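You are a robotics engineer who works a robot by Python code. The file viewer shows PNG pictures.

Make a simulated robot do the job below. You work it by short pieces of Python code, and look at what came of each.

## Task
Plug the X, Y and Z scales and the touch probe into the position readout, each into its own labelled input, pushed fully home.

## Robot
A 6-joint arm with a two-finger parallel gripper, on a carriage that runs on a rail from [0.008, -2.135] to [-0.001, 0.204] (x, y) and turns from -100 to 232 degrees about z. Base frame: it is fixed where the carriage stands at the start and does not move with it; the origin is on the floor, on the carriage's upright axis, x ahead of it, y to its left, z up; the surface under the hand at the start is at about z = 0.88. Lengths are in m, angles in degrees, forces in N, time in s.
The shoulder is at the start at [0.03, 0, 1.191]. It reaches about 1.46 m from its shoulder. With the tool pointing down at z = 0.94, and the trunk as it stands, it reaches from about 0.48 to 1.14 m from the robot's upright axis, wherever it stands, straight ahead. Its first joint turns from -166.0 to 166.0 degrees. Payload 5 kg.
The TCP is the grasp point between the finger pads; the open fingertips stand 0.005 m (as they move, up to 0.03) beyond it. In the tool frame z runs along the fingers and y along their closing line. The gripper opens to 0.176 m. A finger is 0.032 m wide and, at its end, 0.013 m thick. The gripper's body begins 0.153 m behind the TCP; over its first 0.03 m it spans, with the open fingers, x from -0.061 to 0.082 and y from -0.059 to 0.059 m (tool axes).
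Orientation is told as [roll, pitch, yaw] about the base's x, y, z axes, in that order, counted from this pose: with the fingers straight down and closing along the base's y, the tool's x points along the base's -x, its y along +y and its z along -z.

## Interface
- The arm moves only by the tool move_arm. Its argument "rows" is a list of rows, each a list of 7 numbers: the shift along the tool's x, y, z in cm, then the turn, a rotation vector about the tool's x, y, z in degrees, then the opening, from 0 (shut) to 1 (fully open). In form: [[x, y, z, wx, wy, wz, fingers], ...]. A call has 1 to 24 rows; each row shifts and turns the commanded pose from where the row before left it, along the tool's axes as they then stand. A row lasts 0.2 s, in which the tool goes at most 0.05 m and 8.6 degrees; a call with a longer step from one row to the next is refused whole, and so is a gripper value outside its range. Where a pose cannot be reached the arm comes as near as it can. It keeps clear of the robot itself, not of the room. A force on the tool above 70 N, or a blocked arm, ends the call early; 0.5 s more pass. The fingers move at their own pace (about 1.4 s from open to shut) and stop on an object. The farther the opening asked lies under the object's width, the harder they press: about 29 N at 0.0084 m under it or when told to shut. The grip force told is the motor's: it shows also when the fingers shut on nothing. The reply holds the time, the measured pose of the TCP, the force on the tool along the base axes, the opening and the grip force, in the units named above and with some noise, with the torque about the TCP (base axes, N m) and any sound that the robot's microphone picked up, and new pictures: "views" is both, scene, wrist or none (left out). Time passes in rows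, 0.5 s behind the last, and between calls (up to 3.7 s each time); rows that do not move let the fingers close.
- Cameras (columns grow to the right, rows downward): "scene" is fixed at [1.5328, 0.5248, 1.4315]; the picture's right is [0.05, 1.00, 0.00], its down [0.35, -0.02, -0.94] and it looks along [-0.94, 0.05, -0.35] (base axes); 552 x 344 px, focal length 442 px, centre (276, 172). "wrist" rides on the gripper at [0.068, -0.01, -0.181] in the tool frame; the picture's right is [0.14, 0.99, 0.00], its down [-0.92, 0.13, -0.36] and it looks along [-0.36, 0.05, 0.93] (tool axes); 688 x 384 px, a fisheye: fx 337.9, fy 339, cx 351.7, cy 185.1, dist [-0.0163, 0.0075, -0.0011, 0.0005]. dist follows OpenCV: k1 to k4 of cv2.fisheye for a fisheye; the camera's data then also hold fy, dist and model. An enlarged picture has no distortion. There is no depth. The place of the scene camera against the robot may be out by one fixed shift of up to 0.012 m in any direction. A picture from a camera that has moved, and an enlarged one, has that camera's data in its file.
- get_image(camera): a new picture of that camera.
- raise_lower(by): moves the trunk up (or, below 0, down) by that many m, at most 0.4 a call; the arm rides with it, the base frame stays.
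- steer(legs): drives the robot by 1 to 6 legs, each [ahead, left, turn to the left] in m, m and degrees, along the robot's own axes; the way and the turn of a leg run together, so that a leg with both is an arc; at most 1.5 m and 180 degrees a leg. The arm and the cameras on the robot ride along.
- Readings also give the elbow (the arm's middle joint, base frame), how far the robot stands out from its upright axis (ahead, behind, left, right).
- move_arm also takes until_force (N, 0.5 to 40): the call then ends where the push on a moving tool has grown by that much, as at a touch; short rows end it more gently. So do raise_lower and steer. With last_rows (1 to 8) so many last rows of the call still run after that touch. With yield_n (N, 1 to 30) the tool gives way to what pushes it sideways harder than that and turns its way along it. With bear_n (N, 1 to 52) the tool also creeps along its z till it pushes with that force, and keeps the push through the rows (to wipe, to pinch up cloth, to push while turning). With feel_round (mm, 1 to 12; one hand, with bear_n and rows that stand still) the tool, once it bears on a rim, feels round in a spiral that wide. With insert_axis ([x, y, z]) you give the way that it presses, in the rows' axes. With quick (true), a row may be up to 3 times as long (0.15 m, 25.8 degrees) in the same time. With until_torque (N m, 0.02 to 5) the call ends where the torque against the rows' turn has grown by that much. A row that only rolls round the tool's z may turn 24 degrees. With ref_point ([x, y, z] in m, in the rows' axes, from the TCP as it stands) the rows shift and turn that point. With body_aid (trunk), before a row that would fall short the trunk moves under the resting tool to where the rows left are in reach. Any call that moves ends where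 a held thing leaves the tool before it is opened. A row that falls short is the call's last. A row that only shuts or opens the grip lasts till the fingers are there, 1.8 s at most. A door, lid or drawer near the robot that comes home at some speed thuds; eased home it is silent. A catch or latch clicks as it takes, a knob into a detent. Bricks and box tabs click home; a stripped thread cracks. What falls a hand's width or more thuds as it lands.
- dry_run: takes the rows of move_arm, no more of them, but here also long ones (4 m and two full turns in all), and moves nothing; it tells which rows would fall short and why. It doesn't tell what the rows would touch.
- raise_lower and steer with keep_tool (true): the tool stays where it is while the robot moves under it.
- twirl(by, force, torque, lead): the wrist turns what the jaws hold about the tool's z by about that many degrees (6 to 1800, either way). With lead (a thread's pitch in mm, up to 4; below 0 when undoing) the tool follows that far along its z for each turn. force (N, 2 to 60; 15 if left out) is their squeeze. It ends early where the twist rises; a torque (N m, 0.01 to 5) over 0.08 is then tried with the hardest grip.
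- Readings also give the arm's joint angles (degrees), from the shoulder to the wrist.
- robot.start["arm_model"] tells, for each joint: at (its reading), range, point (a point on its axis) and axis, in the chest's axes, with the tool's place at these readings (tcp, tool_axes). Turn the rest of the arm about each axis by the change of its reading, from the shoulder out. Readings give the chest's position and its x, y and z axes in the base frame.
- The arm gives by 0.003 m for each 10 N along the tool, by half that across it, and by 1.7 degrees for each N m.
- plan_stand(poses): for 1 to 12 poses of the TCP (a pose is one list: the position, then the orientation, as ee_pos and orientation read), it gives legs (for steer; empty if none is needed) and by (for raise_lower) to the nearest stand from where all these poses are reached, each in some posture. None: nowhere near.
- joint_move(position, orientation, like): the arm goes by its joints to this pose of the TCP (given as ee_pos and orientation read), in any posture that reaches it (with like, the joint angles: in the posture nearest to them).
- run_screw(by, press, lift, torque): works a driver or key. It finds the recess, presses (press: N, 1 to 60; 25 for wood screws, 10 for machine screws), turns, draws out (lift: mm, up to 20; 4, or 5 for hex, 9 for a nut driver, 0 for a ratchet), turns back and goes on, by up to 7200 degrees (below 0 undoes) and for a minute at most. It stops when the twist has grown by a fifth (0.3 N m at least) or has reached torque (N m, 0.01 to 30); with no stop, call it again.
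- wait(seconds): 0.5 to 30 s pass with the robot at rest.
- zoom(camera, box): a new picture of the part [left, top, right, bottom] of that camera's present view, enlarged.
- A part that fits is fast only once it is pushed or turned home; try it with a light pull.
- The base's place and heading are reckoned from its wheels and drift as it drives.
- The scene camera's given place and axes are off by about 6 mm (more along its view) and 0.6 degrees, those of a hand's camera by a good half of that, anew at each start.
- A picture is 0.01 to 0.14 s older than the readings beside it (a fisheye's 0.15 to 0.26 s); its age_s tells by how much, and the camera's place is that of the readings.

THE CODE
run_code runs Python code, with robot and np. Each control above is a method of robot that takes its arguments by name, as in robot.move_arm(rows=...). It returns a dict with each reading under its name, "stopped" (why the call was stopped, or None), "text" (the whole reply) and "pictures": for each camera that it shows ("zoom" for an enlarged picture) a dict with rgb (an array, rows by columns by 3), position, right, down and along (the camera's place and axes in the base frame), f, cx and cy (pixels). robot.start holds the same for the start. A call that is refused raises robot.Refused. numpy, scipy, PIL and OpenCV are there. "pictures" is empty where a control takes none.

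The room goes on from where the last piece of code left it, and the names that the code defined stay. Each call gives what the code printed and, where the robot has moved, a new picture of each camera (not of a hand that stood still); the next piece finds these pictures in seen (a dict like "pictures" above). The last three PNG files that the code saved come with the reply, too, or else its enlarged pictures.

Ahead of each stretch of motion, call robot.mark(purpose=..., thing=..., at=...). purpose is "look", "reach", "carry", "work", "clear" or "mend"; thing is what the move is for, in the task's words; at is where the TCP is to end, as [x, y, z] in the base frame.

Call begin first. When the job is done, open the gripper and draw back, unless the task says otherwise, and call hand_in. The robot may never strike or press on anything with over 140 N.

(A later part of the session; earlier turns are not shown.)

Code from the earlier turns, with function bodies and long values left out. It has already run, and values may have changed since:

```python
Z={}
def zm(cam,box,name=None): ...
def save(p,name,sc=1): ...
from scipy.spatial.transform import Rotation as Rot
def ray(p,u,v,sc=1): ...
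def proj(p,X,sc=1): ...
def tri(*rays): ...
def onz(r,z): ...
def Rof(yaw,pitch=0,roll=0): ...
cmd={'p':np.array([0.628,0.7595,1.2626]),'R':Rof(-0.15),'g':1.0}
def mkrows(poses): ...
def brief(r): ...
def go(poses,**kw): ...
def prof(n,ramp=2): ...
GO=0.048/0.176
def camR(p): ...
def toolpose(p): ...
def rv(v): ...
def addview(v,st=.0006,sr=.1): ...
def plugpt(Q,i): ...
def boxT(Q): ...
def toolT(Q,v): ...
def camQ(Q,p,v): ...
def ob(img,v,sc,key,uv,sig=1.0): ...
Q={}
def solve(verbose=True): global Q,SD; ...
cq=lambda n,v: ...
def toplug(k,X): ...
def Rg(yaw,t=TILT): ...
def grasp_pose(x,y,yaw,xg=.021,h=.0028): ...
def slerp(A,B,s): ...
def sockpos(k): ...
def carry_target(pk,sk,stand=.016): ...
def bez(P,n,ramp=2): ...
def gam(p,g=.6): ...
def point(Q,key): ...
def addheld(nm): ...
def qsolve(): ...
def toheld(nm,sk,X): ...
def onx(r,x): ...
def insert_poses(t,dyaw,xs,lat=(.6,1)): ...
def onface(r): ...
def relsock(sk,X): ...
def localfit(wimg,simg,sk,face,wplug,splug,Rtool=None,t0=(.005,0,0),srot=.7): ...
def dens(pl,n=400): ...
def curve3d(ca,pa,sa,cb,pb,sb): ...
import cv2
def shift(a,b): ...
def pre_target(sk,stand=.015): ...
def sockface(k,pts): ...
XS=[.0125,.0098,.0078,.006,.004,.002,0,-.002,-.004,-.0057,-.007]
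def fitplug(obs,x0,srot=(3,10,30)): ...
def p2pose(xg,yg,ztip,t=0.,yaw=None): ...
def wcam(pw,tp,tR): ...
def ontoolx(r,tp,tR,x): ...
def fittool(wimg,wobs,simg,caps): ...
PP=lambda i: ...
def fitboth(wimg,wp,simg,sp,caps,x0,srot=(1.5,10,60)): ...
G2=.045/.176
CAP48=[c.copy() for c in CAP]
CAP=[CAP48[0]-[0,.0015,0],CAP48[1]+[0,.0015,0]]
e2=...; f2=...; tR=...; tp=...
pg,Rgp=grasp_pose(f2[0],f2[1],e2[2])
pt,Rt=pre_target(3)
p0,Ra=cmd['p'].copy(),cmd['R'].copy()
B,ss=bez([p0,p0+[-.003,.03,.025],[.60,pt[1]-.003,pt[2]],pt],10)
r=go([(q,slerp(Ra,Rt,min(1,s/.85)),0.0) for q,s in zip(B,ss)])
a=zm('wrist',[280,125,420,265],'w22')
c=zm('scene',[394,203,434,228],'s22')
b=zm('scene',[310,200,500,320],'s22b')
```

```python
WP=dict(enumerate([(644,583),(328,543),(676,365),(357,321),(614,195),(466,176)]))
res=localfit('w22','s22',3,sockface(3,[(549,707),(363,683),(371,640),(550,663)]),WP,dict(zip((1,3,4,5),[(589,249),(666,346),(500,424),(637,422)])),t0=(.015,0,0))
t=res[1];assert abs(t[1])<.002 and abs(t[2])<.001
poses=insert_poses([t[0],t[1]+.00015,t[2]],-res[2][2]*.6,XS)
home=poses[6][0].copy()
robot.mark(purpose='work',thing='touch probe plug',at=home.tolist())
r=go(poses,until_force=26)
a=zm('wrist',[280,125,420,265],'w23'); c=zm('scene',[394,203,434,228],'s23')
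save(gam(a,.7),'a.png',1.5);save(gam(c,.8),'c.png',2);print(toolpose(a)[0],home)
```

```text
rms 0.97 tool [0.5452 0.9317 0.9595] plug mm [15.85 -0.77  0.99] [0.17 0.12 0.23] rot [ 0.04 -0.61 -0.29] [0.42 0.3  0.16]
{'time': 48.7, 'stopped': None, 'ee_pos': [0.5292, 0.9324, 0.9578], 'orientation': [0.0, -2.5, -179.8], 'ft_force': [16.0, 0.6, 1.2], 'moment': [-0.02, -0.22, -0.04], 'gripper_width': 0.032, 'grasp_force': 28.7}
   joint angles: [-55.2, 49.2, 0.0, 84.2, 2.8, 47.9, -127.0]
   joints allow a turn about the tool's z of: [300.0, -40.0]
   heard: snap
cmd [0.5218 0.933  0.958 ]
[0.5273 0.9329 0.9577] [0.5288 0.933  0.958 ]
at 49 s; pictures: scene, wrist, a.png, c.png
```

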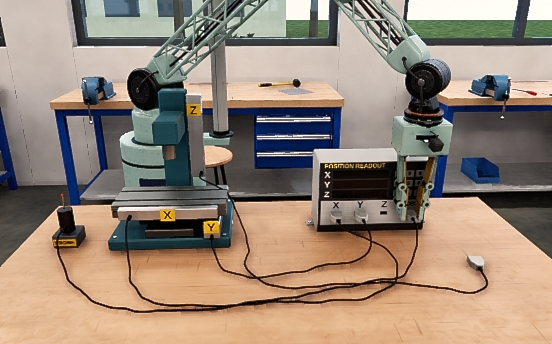

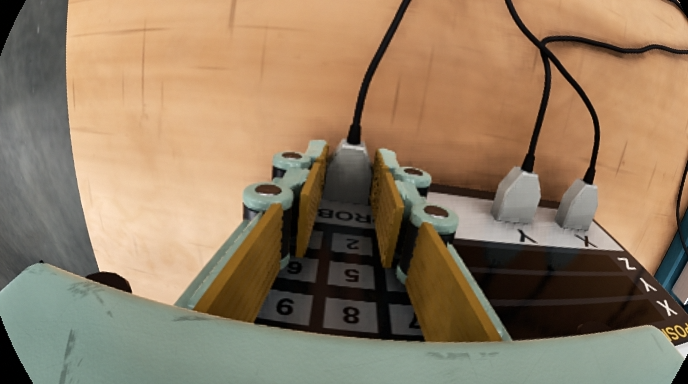

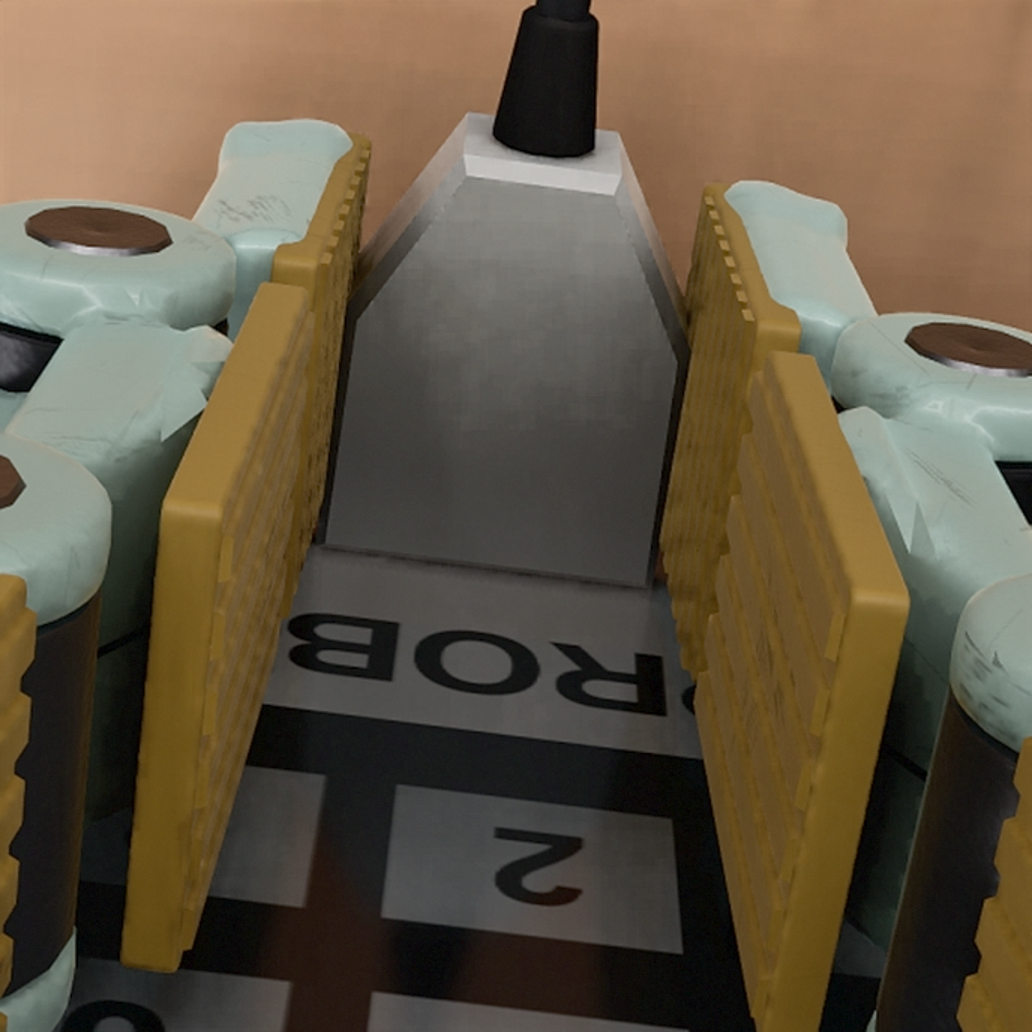

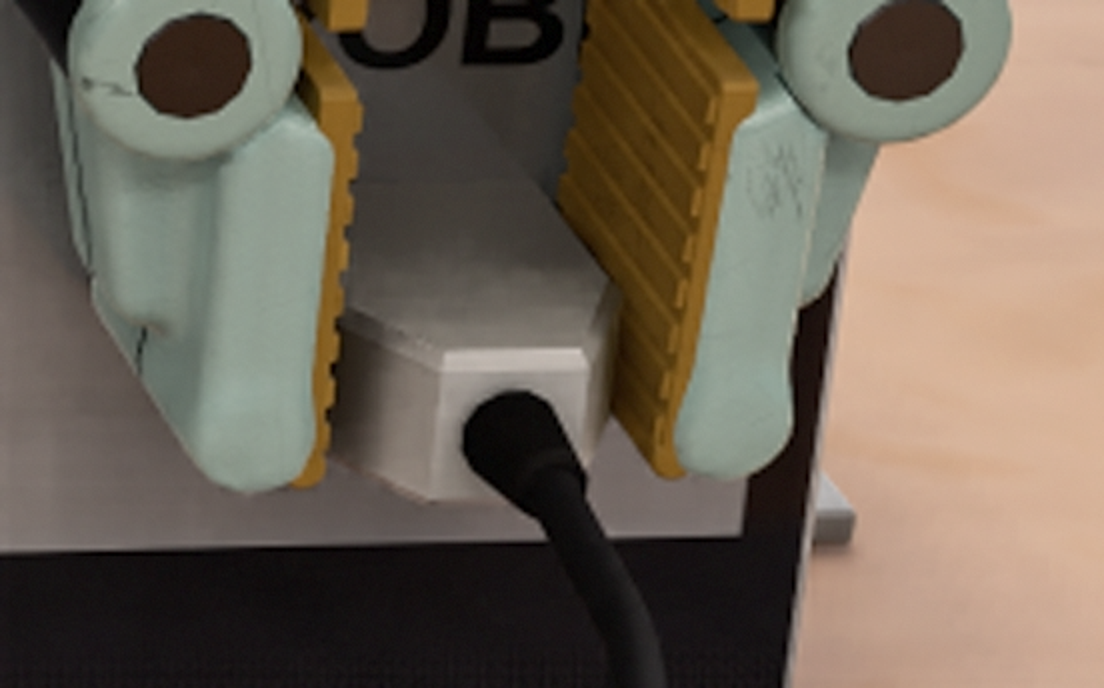

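```python
robot.mark(purpose='work',thing='touch probe plug',at=home.tolist())
r=go([(home+[d,0,0],cmd['R'],0.0) for d in(-.004,-.001,.0014,.0014,.0014)])
a=zm('wrist',[280,125,420,265],'w24');save(gam(a,.7),'a.png',1)
c=zm('scene',[445,242,505,280],'s24');save(c,'c.png',2);print(shift(Z['sp4'],c))
```

```text
{'time': 49.8, 'stopped': None, 'ee_pos': [0.5295, 0.9326, 0.9574], 'orientation': [0.0, -3.3, -179.7], 'ft_force': [-3.3, 0.3, 2.1], 'moment': [0.0, 0.12, -0.06], 'gripper_width': 0.032, 'grasp_force': 28.8}
   mean force: [-2.26, -0.26, 2.14]
   joint angles: [-54.9, 49.6, 0.0, 83.4, 3.5, 49.0, -128.0]
   joints allow a turn about the tool's z of: [300.0, -40.0]
cmd [0.5302 0.933  0.958 ]
((-0.2371289269796648, 0.019523226350997902), 0.000868933265925177)
at 50 s; pictures: scene, wrist, a.png, c.png
```

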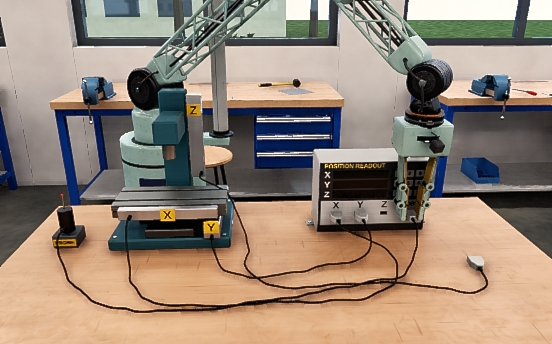

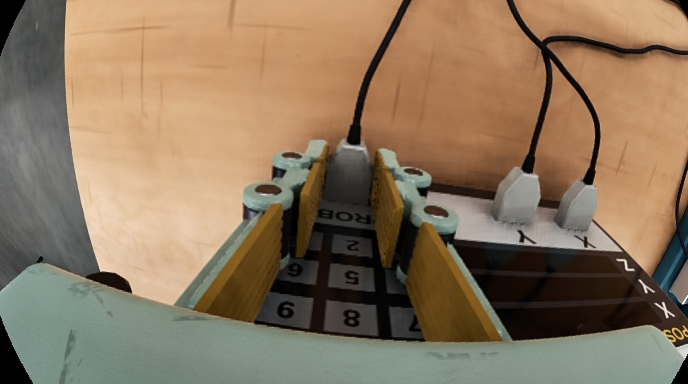

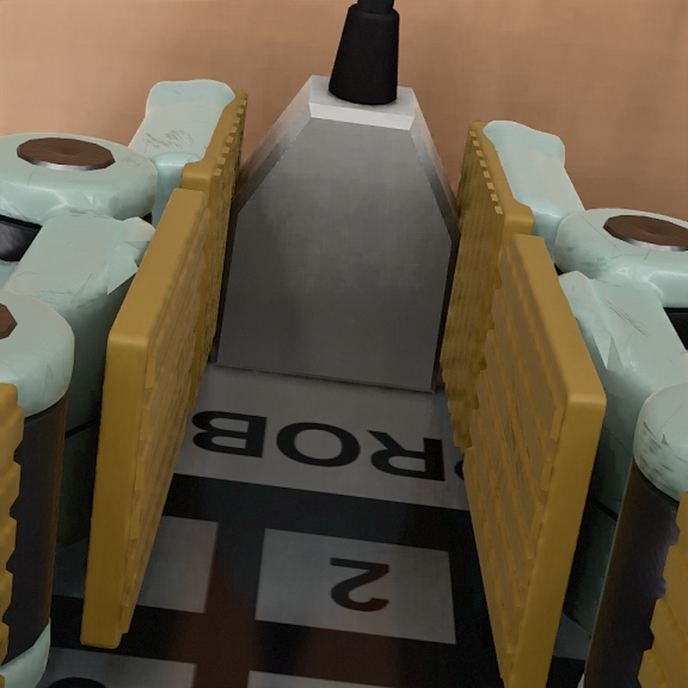

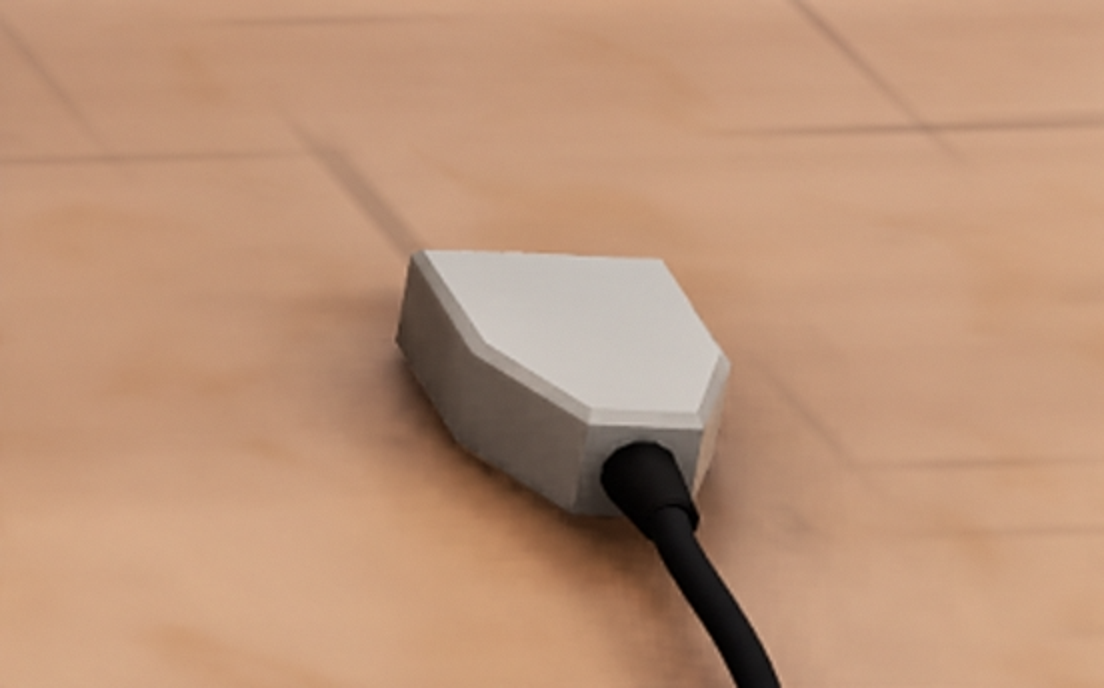

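```python
p0=home+[0,0,.0004];Ra=cmd['R'].copy()
x,y,a=Q['P4'];pg,Rgp=grasp_pose(x,y,a*100,h=.0032)
B,ss=bez([p0,p0+[.005,0,.05],p0+[.03,0,.045],pg+[-.01,-.01,.07],pg+[0,0,.05],pg],15,4)
poses=[(q,slerp(Ra,Rgp,np.clip((s-.2)/.5,0,1)),GO) for q,s in zip(B,ss)];print(B)
d=robot.dry_run(rows=mkrows(poses));print(d['text']);assert 'every row' in d['text']
robot.mark(purpose='clear',thing='touch probe plug',at=p0.tolist())
r=go([(p0,Ra,0.0),(p0,Ra,GO)])
robot.mark(purpose='reach',thing='Z scale plug',at=pg.tolist())
r=go(poses)
a=zm('wrist',[280,125,420,265],'w25'); c=zm('scene',[440,230,515,282],'s25')
save(a,'a.png',1.5);save(c,'c.png',2);print(toolpose(a)[0])
```

```text
[[0.5293 0.933  0.963 ]
 [0.5313 0.9332 0.972 ]
 [0.5379 0.9352 0.9838]
 [0.5527 0.9422 0.9918]
 [0.5725 0.9538 0.9937]
 [0.5918 0.9662 0.992 ]
 [0.6106 0.9791 0.9885]
 [0.6289 0.9922 0.9834]
 [0.6467 1.0054 0.9768]
 [0.6635 1.0183 0.9678]
 [0.6784 1.0301 0.9548]
 [0.6866 1.0368 0.9398]
 [0.6892 1.039  0.9265]
 [0.6897 1.0395 0.9173]
 [0.6898 1.0395 0.9126]]
every row is in reach
{'time': 50.7, 'stopped': None, 'ee_pos': [0.5308, 0.9321, 0.9577], 'orientation': [0.0, -2.8, -179.7], 'ft_force': [0.9, -1.2, 0.2], 'moment': [0.01, 0.03, -0.02], 'gripper_width': 0.048, 'grasp_force': 0.0}
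   joint angles: [-55.0, 49.5, 0.0, 83.6, 3.1, 48.6, -127.6]
   joints allow a turn about the tool's z of: [300.0, -40.0]
cmd [0.5288 0.933  0.9584]
{'time': 54.2, 'stopped': None, 'ee_pos': [0.6894, 1.0374, 0.9129], 'orientation': [0.2, -2.9, 172.4], 'ft_force': [0.2, 0.5, 0.2], 'moment': [0.03, -0.03, -0.05], 'gripper_width': 0.048, 'grasp_force': 0.1}
   joint angles: [-51.2, 69.3, 0.0, 42.6, 2.6, 69.7, -122.4]
   joints allow a turn about the tool's z of: [290.0, -50.0]
cmd [0.6898 1.0395 0.9126]
[0.6899 1.038  0.9121]
at 54 s; pictures: scene, wrist, a.png, c.png
```

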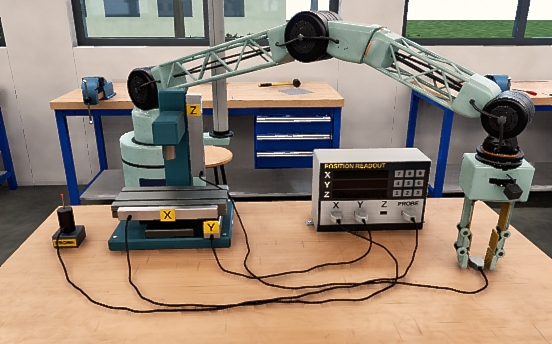

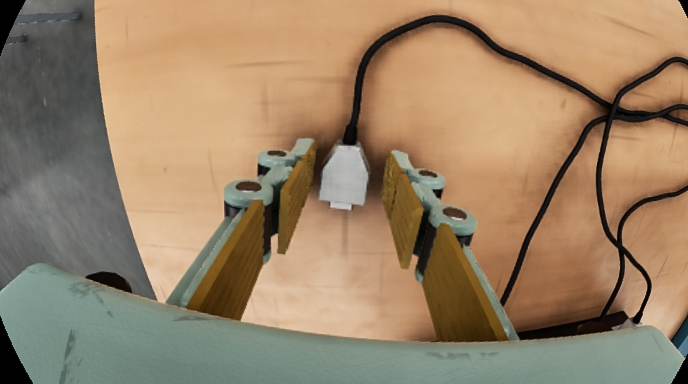

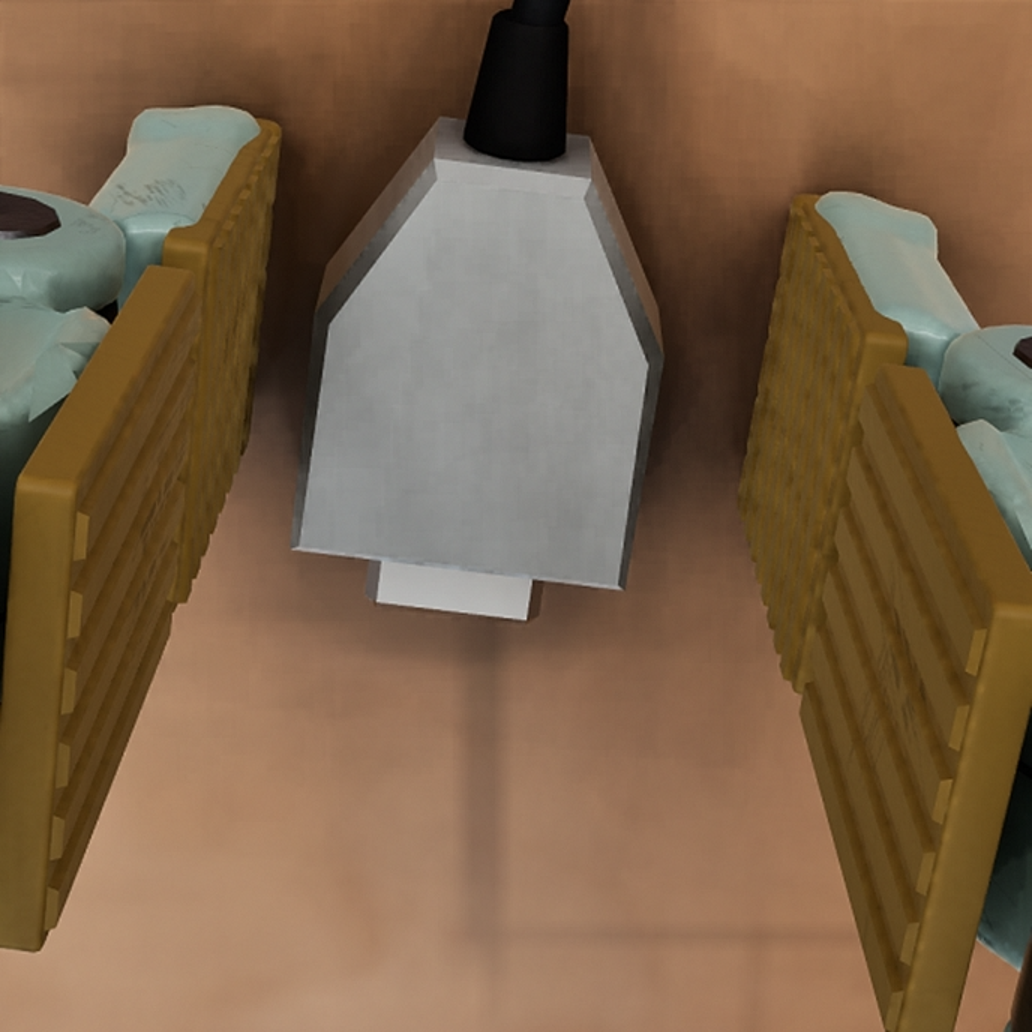

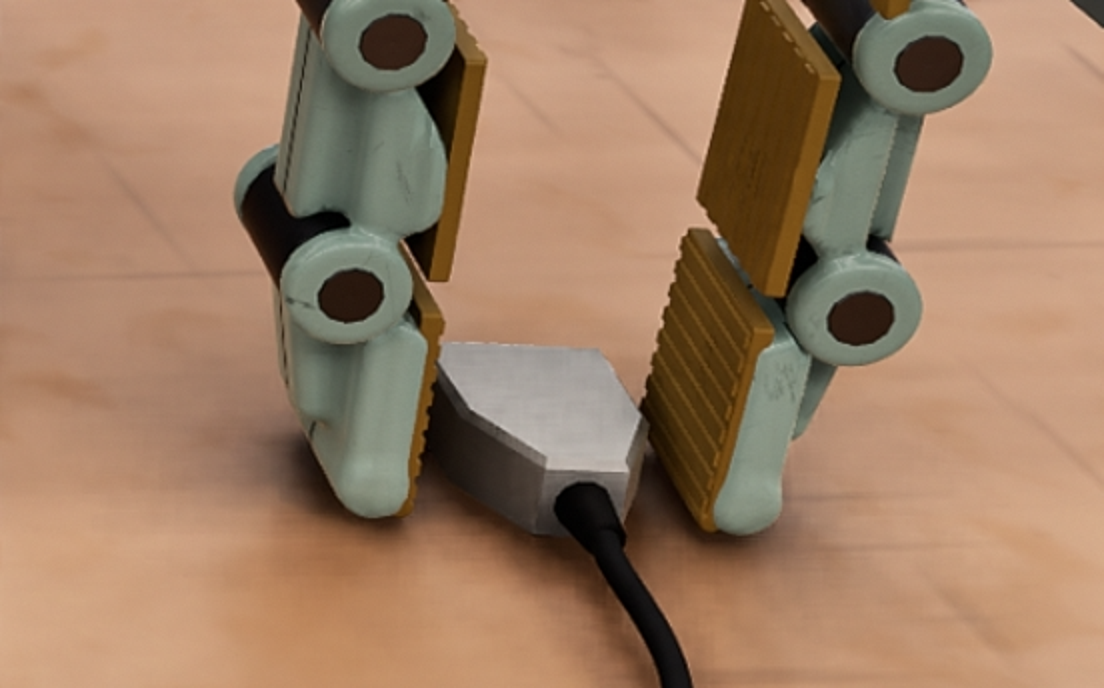

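```python
pc=cmd['p']+[.0003,.0023,0]
r=go([(pc,cmd['R'],.042/.176),(pc,cmd['R'],0.0)])
assert abs(r['gripper_width']-.0319)<.0006
pt,Rt=pre_target(2);pt[2]=.959;pt[1]-=.0005;p0,Ra=cmd['p'].copy(),cmd['R'].copy()
B,ss=bez([p0,p0+[-.003,-.005,.06],[.66,.96,.985],[.63,pt[1]-.005,.972],[.585,pt[1],pt[2]],pt],14,3);print(B)
robot.mark(purpose='carry',thing='Z scale plug',at=pt.tolist())
r=go([(q,slerp(Ra,Rt,min(1,s/.85)),0.0) for q,s in zip(B,ss)])
a=zm('wrist',[280,125,420,265],'w26'); c=zm('scene',[369,204,409,229],'s26')
save(gam(a,.7),'a.png',1.5);save(gam(c,.8),'c.png',2);print(toolpose(a)[0])
```

```text
{'time': 54.8, 'stopped': None, 'ee_pos': [0.691, 1.0411, 0.9115], 'orientation': [0.2, -2.9, 172.4], 'ft_force': [0.5, 0.1, -0.5], 'moment': [0.02, 0.0, 0.0], 'gripper_width': 0.0321, 'grasp_force': 28.6}
   joint angles: [-51.2, 69.7, 0.0, 41.7, 2.6, 70.2, -122.3]
   joints allow a turn about the tool's z of: [290.0, -50.0]
cmd [0.6901 1.0418 0.9126]
[[0.6896 1.041  0.9188]
 [0.6881 1.0372 0.9304]
 [0.6841 1.0267 0.9451]
 [0.6768 1.0072 0.9582]
 [0.6682 0.9853 0.966 ]
 [0.6587 0.9629 0.9702]
 [0.648  0.9407 0.9718]
 [0.6357 0.9192 0.9716]
 [0.6211 0.8993 0.9697]
 [0.6033 0.8825 0.9664]
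 [0.5816 0.8716 0.9624]
 [0.5635 0.8684 0.96  ]
 [0.5512 0.8681 0.9591]
 [0.545  0.8681 0.959 ]]
{'time': 58.2, 'stopped': None, 'ee_pos': [0.5445, 0.8659, 0.9588], 'orientation': [0.0, -3.2, -179.8], 'ft_force': [0.4, 0.8, 0.0], 'moment': [0.02, 0.01, 0.01], 'gripper_width': 0.0321, 'grasp_force': 28.4}
   joint angles: [-51.5, 46.4, 0.0, 90.8, 3.5, 44.8, -131.4]
   joints allow a turn about the tool's z of: [300.0, -40.0]
cmd [0.545  0.8681 0.959 ]
[0.545  0.866  0.9578]
at 58 s; pictures: scene, wrist, a.png, c.png
```

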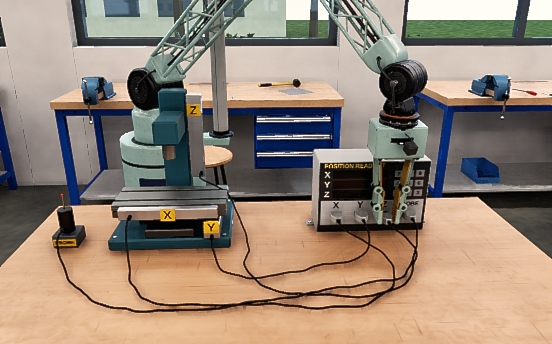

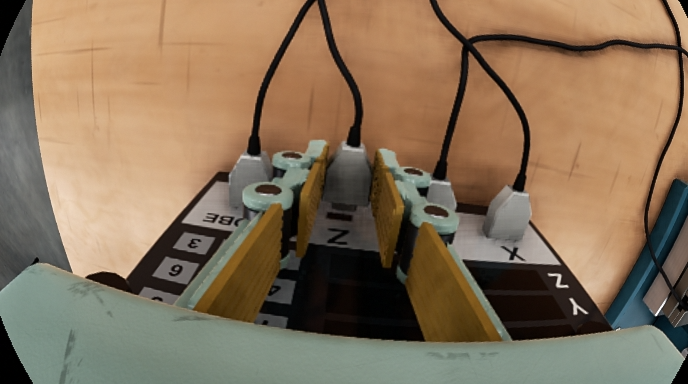

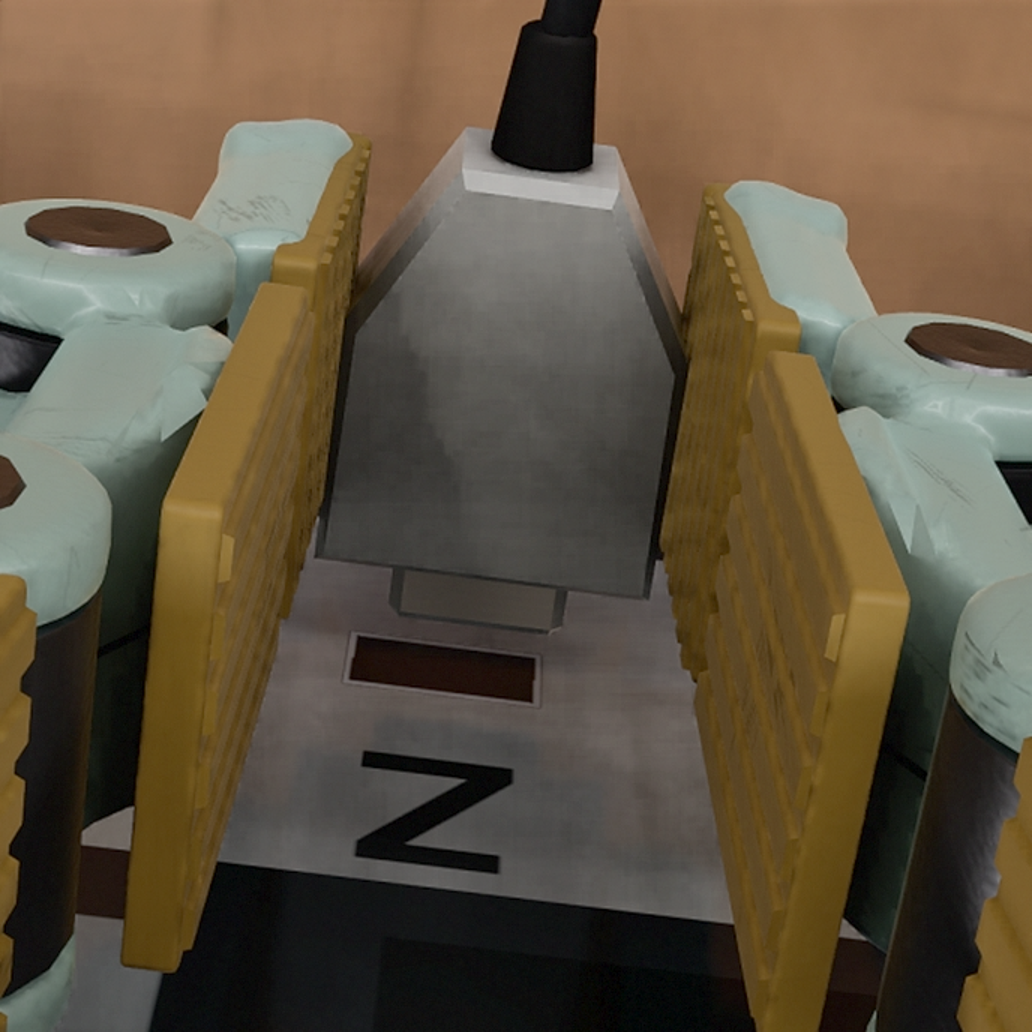

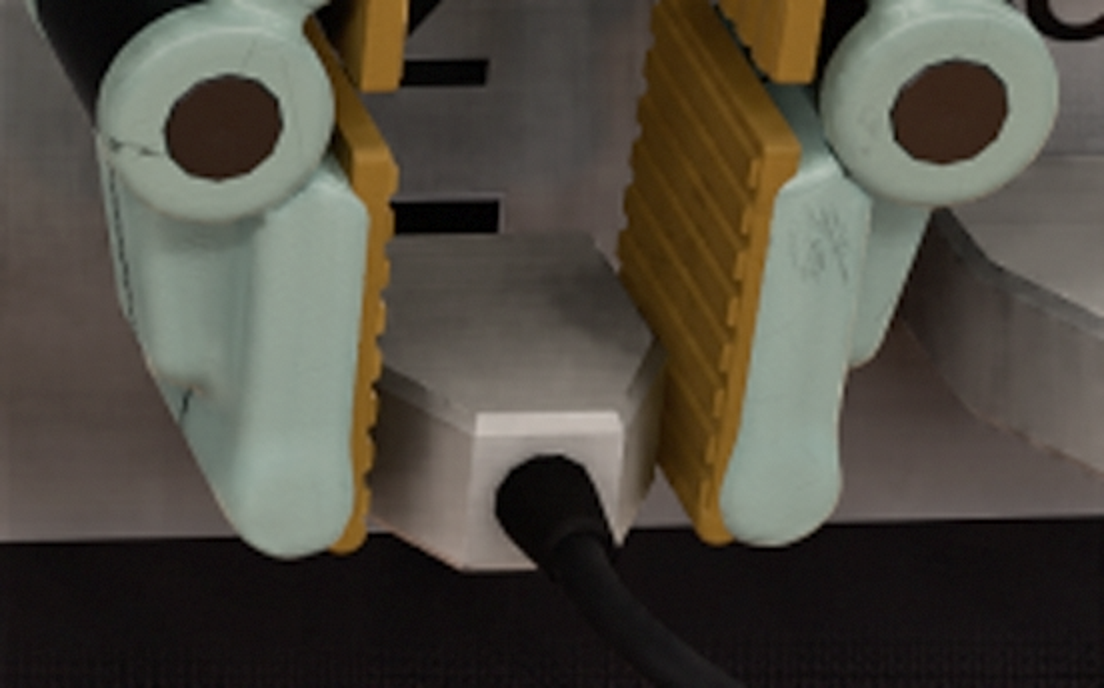

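```python
WP=dict(enumerate([(641,595),(326,556),(673,377),(354,335),(612,209),(465,190)]))
SF=[(533,703),(348,679),(357,635),(535,658)];SPz=dict(zip((1,3,4,5),[(588,233),(653,333),(479,413),(616,411)]))
res=localfit('w26','s26',2,sockface(2,SF),WP,SPz,t0=(.015,0,0))
r=robot.wait(seconds=.5);brief(r)
a=zm('wrist',[280,125,420,265],'w27'); c=zm('scene',[369,204,409,229],'s27')
def track(A,B,pts,sc):
    g=lambda p:cv2.cvtColor(gam(p,.7),cv2.COLOR_RGB2GRAY)
    P=(np.array(pts,np.float32)/sc).reshape(-1,1,2);N,st,er=cv2.calcOpticalFlowPyrLK(g(A),g(B),P,None,winSize=(25,25),maxLevel=2);return (N-P).reshape(-1,2)*sc
dw=track(Z['w26'],a,[SF[0],SF[1],(363,751),(498,873),(356,857)],1.5);ds=track(Z['s26'],c,[(479,413),(616,411),(550,456),(225,80),(950,62)],2);print(dw,ds)
dw=np.median(dw,0);ds=np.median(ds,0)
res=localfit('w27','s27',2,sockface(2,np.array(SF)+dw),WP,{k:np.array(v)+ds for k,v in SPz.items()},t0=(.015,0,0))
```

```text
rms 0.84 tool [0.545  0.8663 0.9589] plug mm [13.76 -2.29  0.24] [0.17 0.12 0.23] rot [ 0.46 -0.24 -0.12] [0.42 0.31 0.17]
{'time': 58.8, 'stopped': None, 'ee_pos': [0.5445, 0.8659, 0.9588], 'orientation': [0.0, -3.2, -179.9], 'ft_force': [0.2, -0.7, -0.2], 'moment': [0.02, -0.02, 0.01], 'gripper_width': 0.0321, 'grasp_force': 28.7}
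   mean force: [-0.07, -0.11, -0.23]
   joint angles: [-51.5, 46.4, 0.0, 90.8, 3.5, 44.7, -131.4]
[[-1.112  -0.0553]
 [-0.8842 -0.0516]
 [-1.0252  0.093 ]
 [-1.6879 -0.0294]
 [-1.2507 -0.0318]] [[ 0.0274 -0.1877]
 [ 0.1991 -0.3329]
 [ 0.0779 -0.3073]
 [-0.5596 -0.2636]
 [-0.7241 -0.2732]]
rms 0.82 tool [0.5451 0.8663 0.9591] plug mm [13.84 -2.36  0.33] [0.17 0.12 0.23] rot [ 0.43 -0.22 -0.1 ] [0.42 0.31 0.17]
at 59 s; pictures: scene, wrist, 171_zoom.png, 172_zoom.png
```

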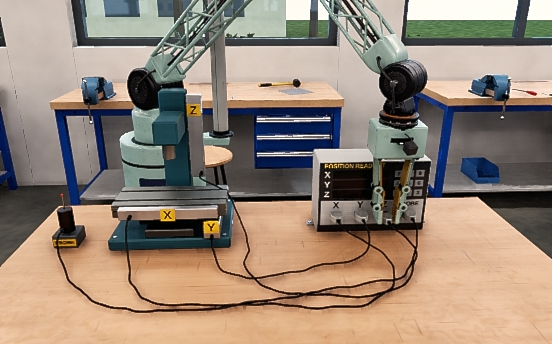

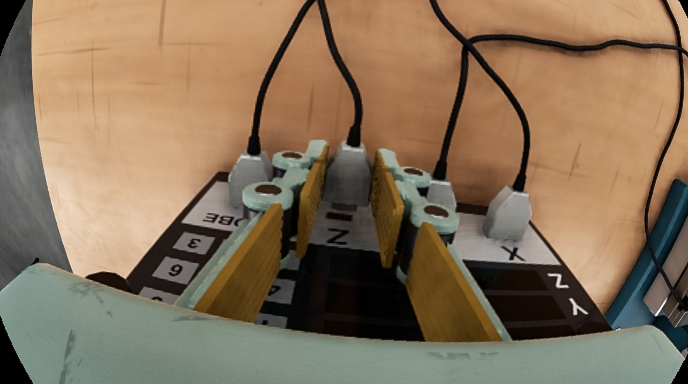

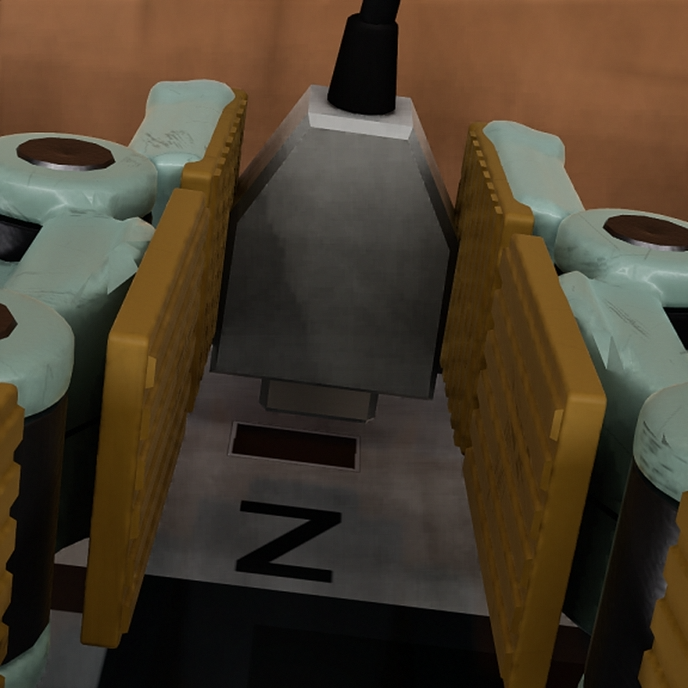

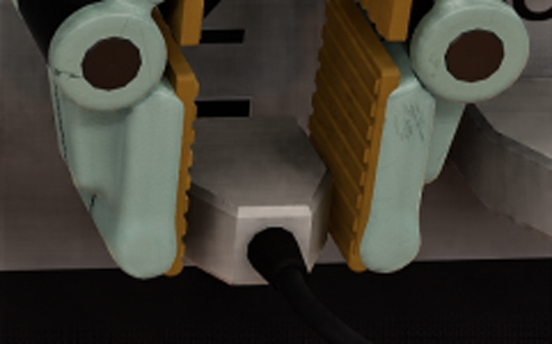

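```python
poses=insert_poses([.0138,-.0021,.0002],0,[.0117,.0096,.0078,.006,.004,.002,0,-.002,-.004,-.0057,-.007])
home=poses[6][0].copy()
robot.mark(purpose='work',thing='Z scale plug',at=home.tolist())
r=go(poses,until_force=26)
a=zm('wrist',[280,125,420,265],'w28'); c=zm('scene',[369,203,409,228],'s28')
save(gam(a,.7),'a.png',1.5);save(gam(c,.8),'c.png',2);print(toolpose(a)[0],home)
```

```text
{'time': 61.2, 'stopped': None, 'ee_pos': [0.5309, 0.8682, 0.9594], 'orientation': [0.0, -2.5, -179.8], 'ft_force': [19.7, -3.8, 1.5], 'moment': [-0.12, -0.38, 0.07], 'gripper_width': 0.0321, 'grasp_force': 28.4}
   joint angles: [-52.7, 45.7, 0.0, 92.4, 2.7, 43.3, -129.7]
   joints allow a turn about the tool's z of: [300.0, -40.0]
   heard: snap
cmd [0.5242 0.8701 0.9588]
[0.5292 0.868  0.9574] [0.5312 0.8701 0.9588]
at 61 s; pictures: scene, wrist, a.png, c.png
```

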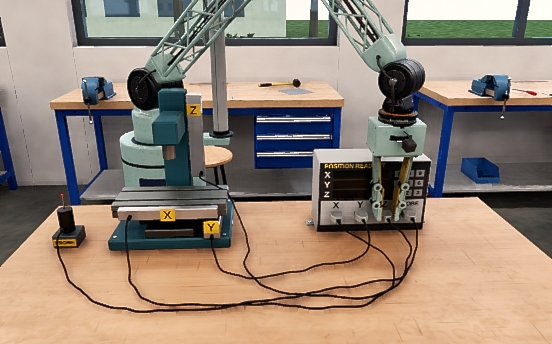

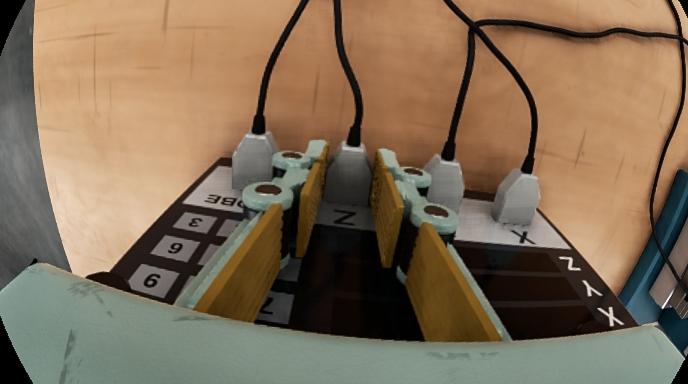

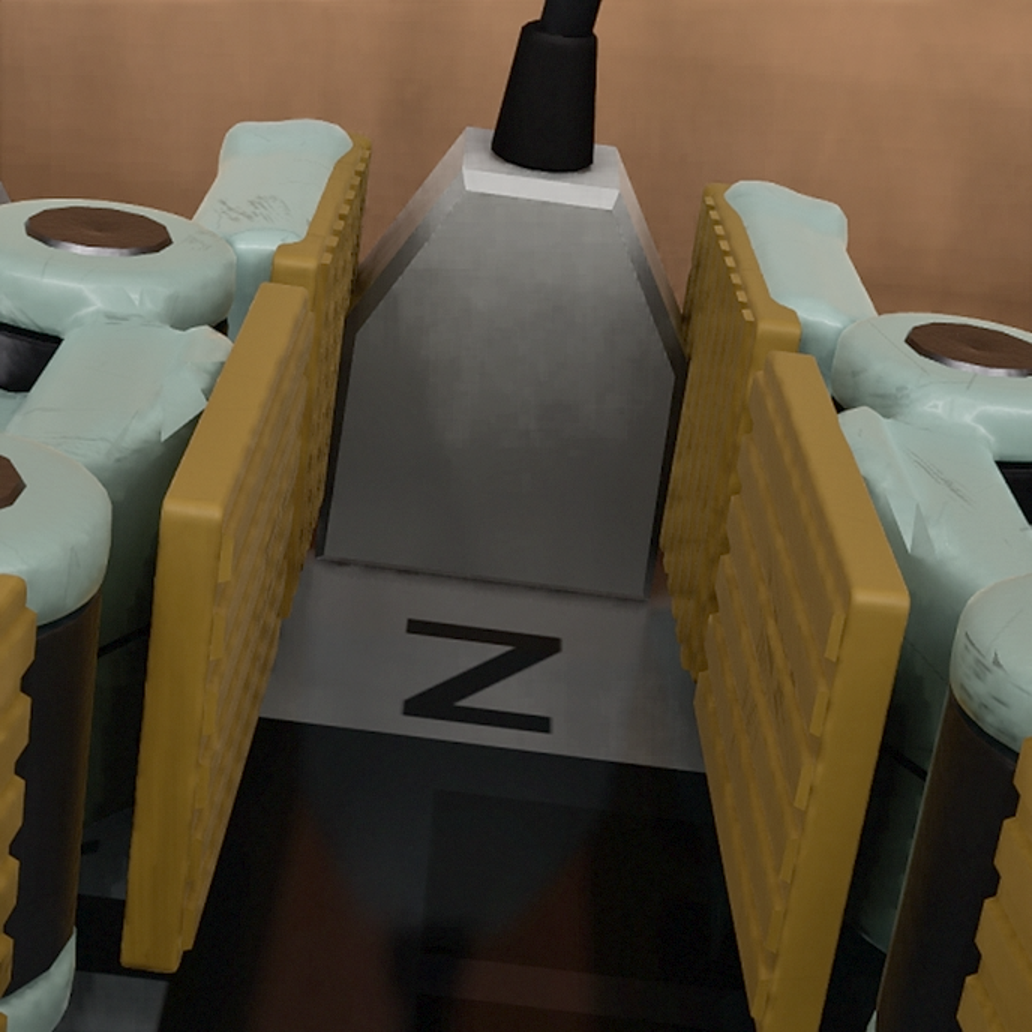

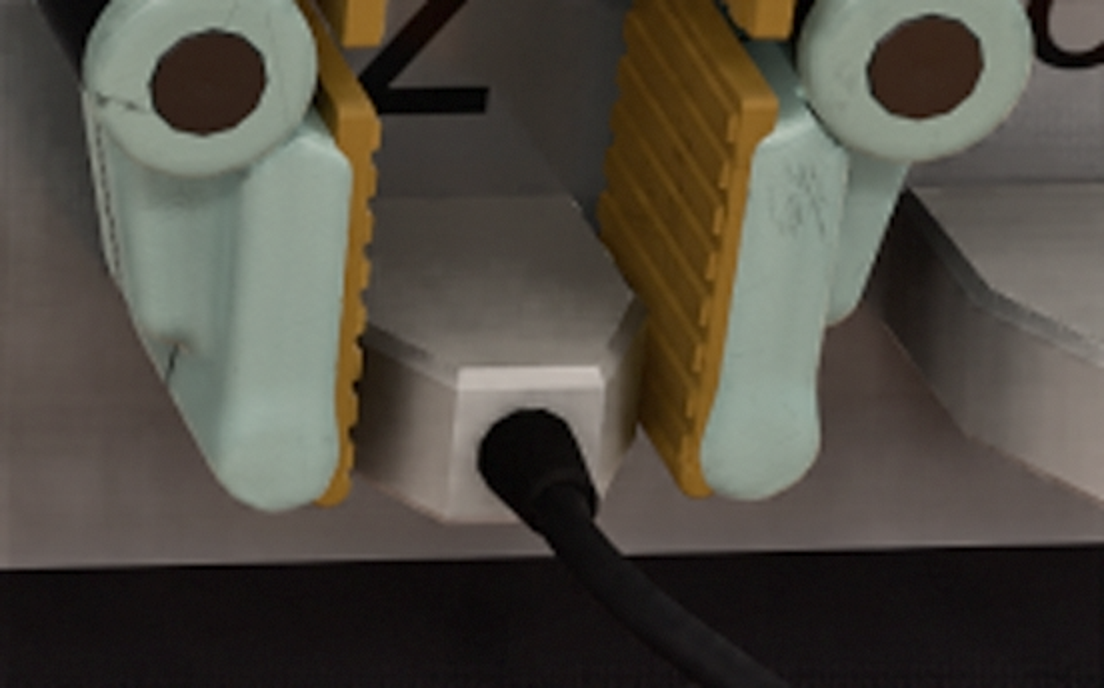

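```python
home=home+[0,-.0007,0]
robot.mark(purpose='work',thing='Z scale plug',at=home.tolist())
r=go([(home+[d,0,0],cmd['R'],0.0) for d in(-.004,-.001,.0014,.0014,.0014)])
a=zm('wrist',[280,125,420,265],'w29');save(gam(a,.7),'a.png',1.5)
```

```text
{'time': 62.3, 'stopped': None, 'ee_pos': [0.5313, 0.8682, 0.959], 'orientation': [0.0, -3.2, -179.8], 'ft_force': [-3.4, -0.8, -0.1], 'moment': [-0.07, 0.04, 0.01], 'gripper_width': 0.0321, 'grasp_force': 28.5}
   mean force: [-1.9, -1.03, -0.89]
   joint angles: [-52.3, 46.0, 0.0, 91.9, 3.6, 44.1, -130.7]
   joints allow a turn about the tool's z of: [300.0, -40.0]
cmd [0.5326 0.8694 0.9588]
at 62 s; pictures: scene, wrist, a.png
```

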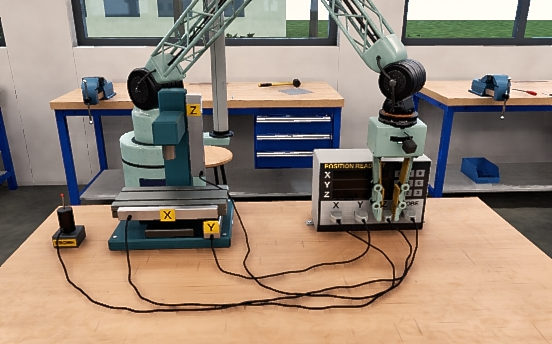

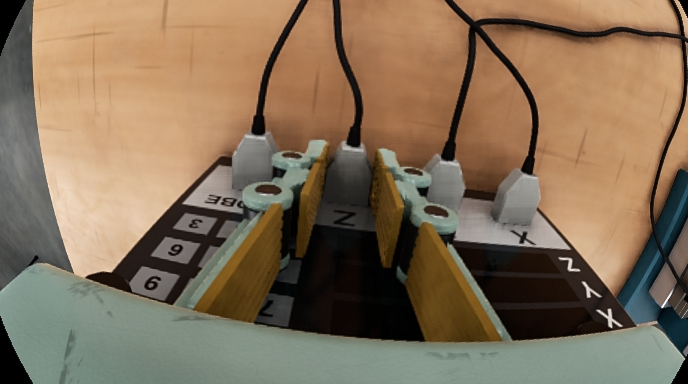

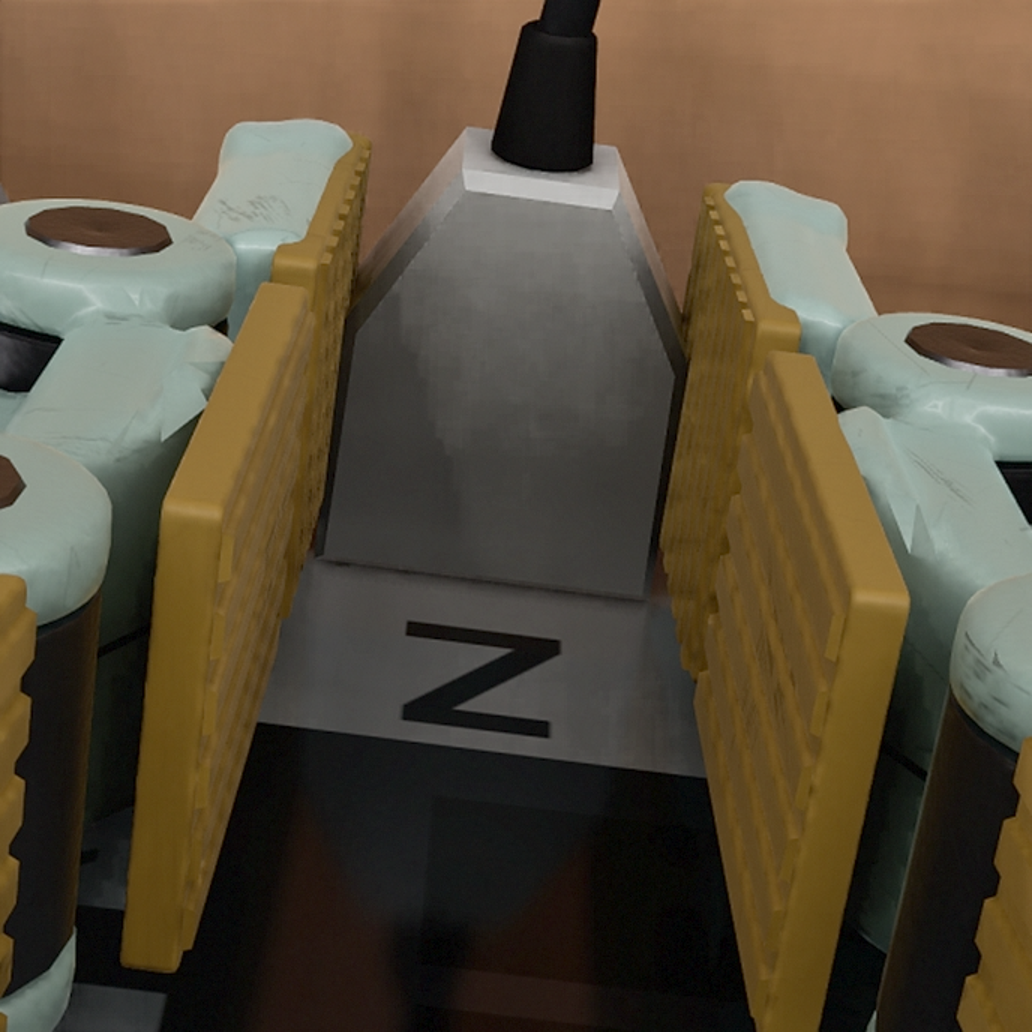

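```python
p0=home+[.0002,0,0];Ra=cmd['R'].copy();pe=np.array([.62,.865,1.14])
robot.mark(purpose='clear',thing='Z scale plug',at=pe.tolist())
r=go([(p0,Ra,0.0),(p0,Ra,.045/.176)])
B,ss=bez([p0,p0+[.005,0,.05],pe+[-.03,0,-.07],pe],10,3)
r=go([(q,Ra,float(np.interp(q[2]-p0[2],[.04,.17],[.045/.176,1]))) for q in B])
a=zm('scene',[315,190,435,250],'sE');save(gam(a,.8),'a.png',2)
b=zm('scene',[30,160,440,344],'sE2');save(b,'b.png',2)
c=zm('wrist',[255,170,455,290],'wE');save(gam(c,.8),'c.png',1.5)
```

```text
{'time': 63.2, 'stopped': None, 'ee_pos': [0.5333, 0.8687, 0.9581], 'orientation': [0.0, -3.2, -179.8], 'ft_force': [0.2, -0.3, 0.9], 'moment': [0.02, 0.02, -0.05], 'gripper_width': 0.0446, 'grasp_force': 0.0}
   joint angles: [-52.2, 46.1, 0.0, 91.8, 3.7, 44.2, -130.8]
   joints allow a turn about the tool's z of: [300.0, -40.0]
cmd [0.5314 0.8694 0.9588]
{'time': 65.7, 'stopped': None, 'ee_pos': [0.6192, 0.8643, 1.1396], 'orientation': [-0.1, -3.2, -179.8], 'ft_force': [-0.5, 0.3, -0.5], 'moment': [0.0, 0.05, 0.01], 'gripper_width': 0.1759, 'grasp_force': 0.0}
   joint angles: [-47.6, 41.3, 0.0, 76.2, 2.7, 64.5, -133.9]
   joints allow a turn about the tool's z of: [300.0, -30.0]
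cmd [0.62  0.865 1.14 ]
at 66 s; pictures: scene, wrist, a.png, b.png, c.png
```

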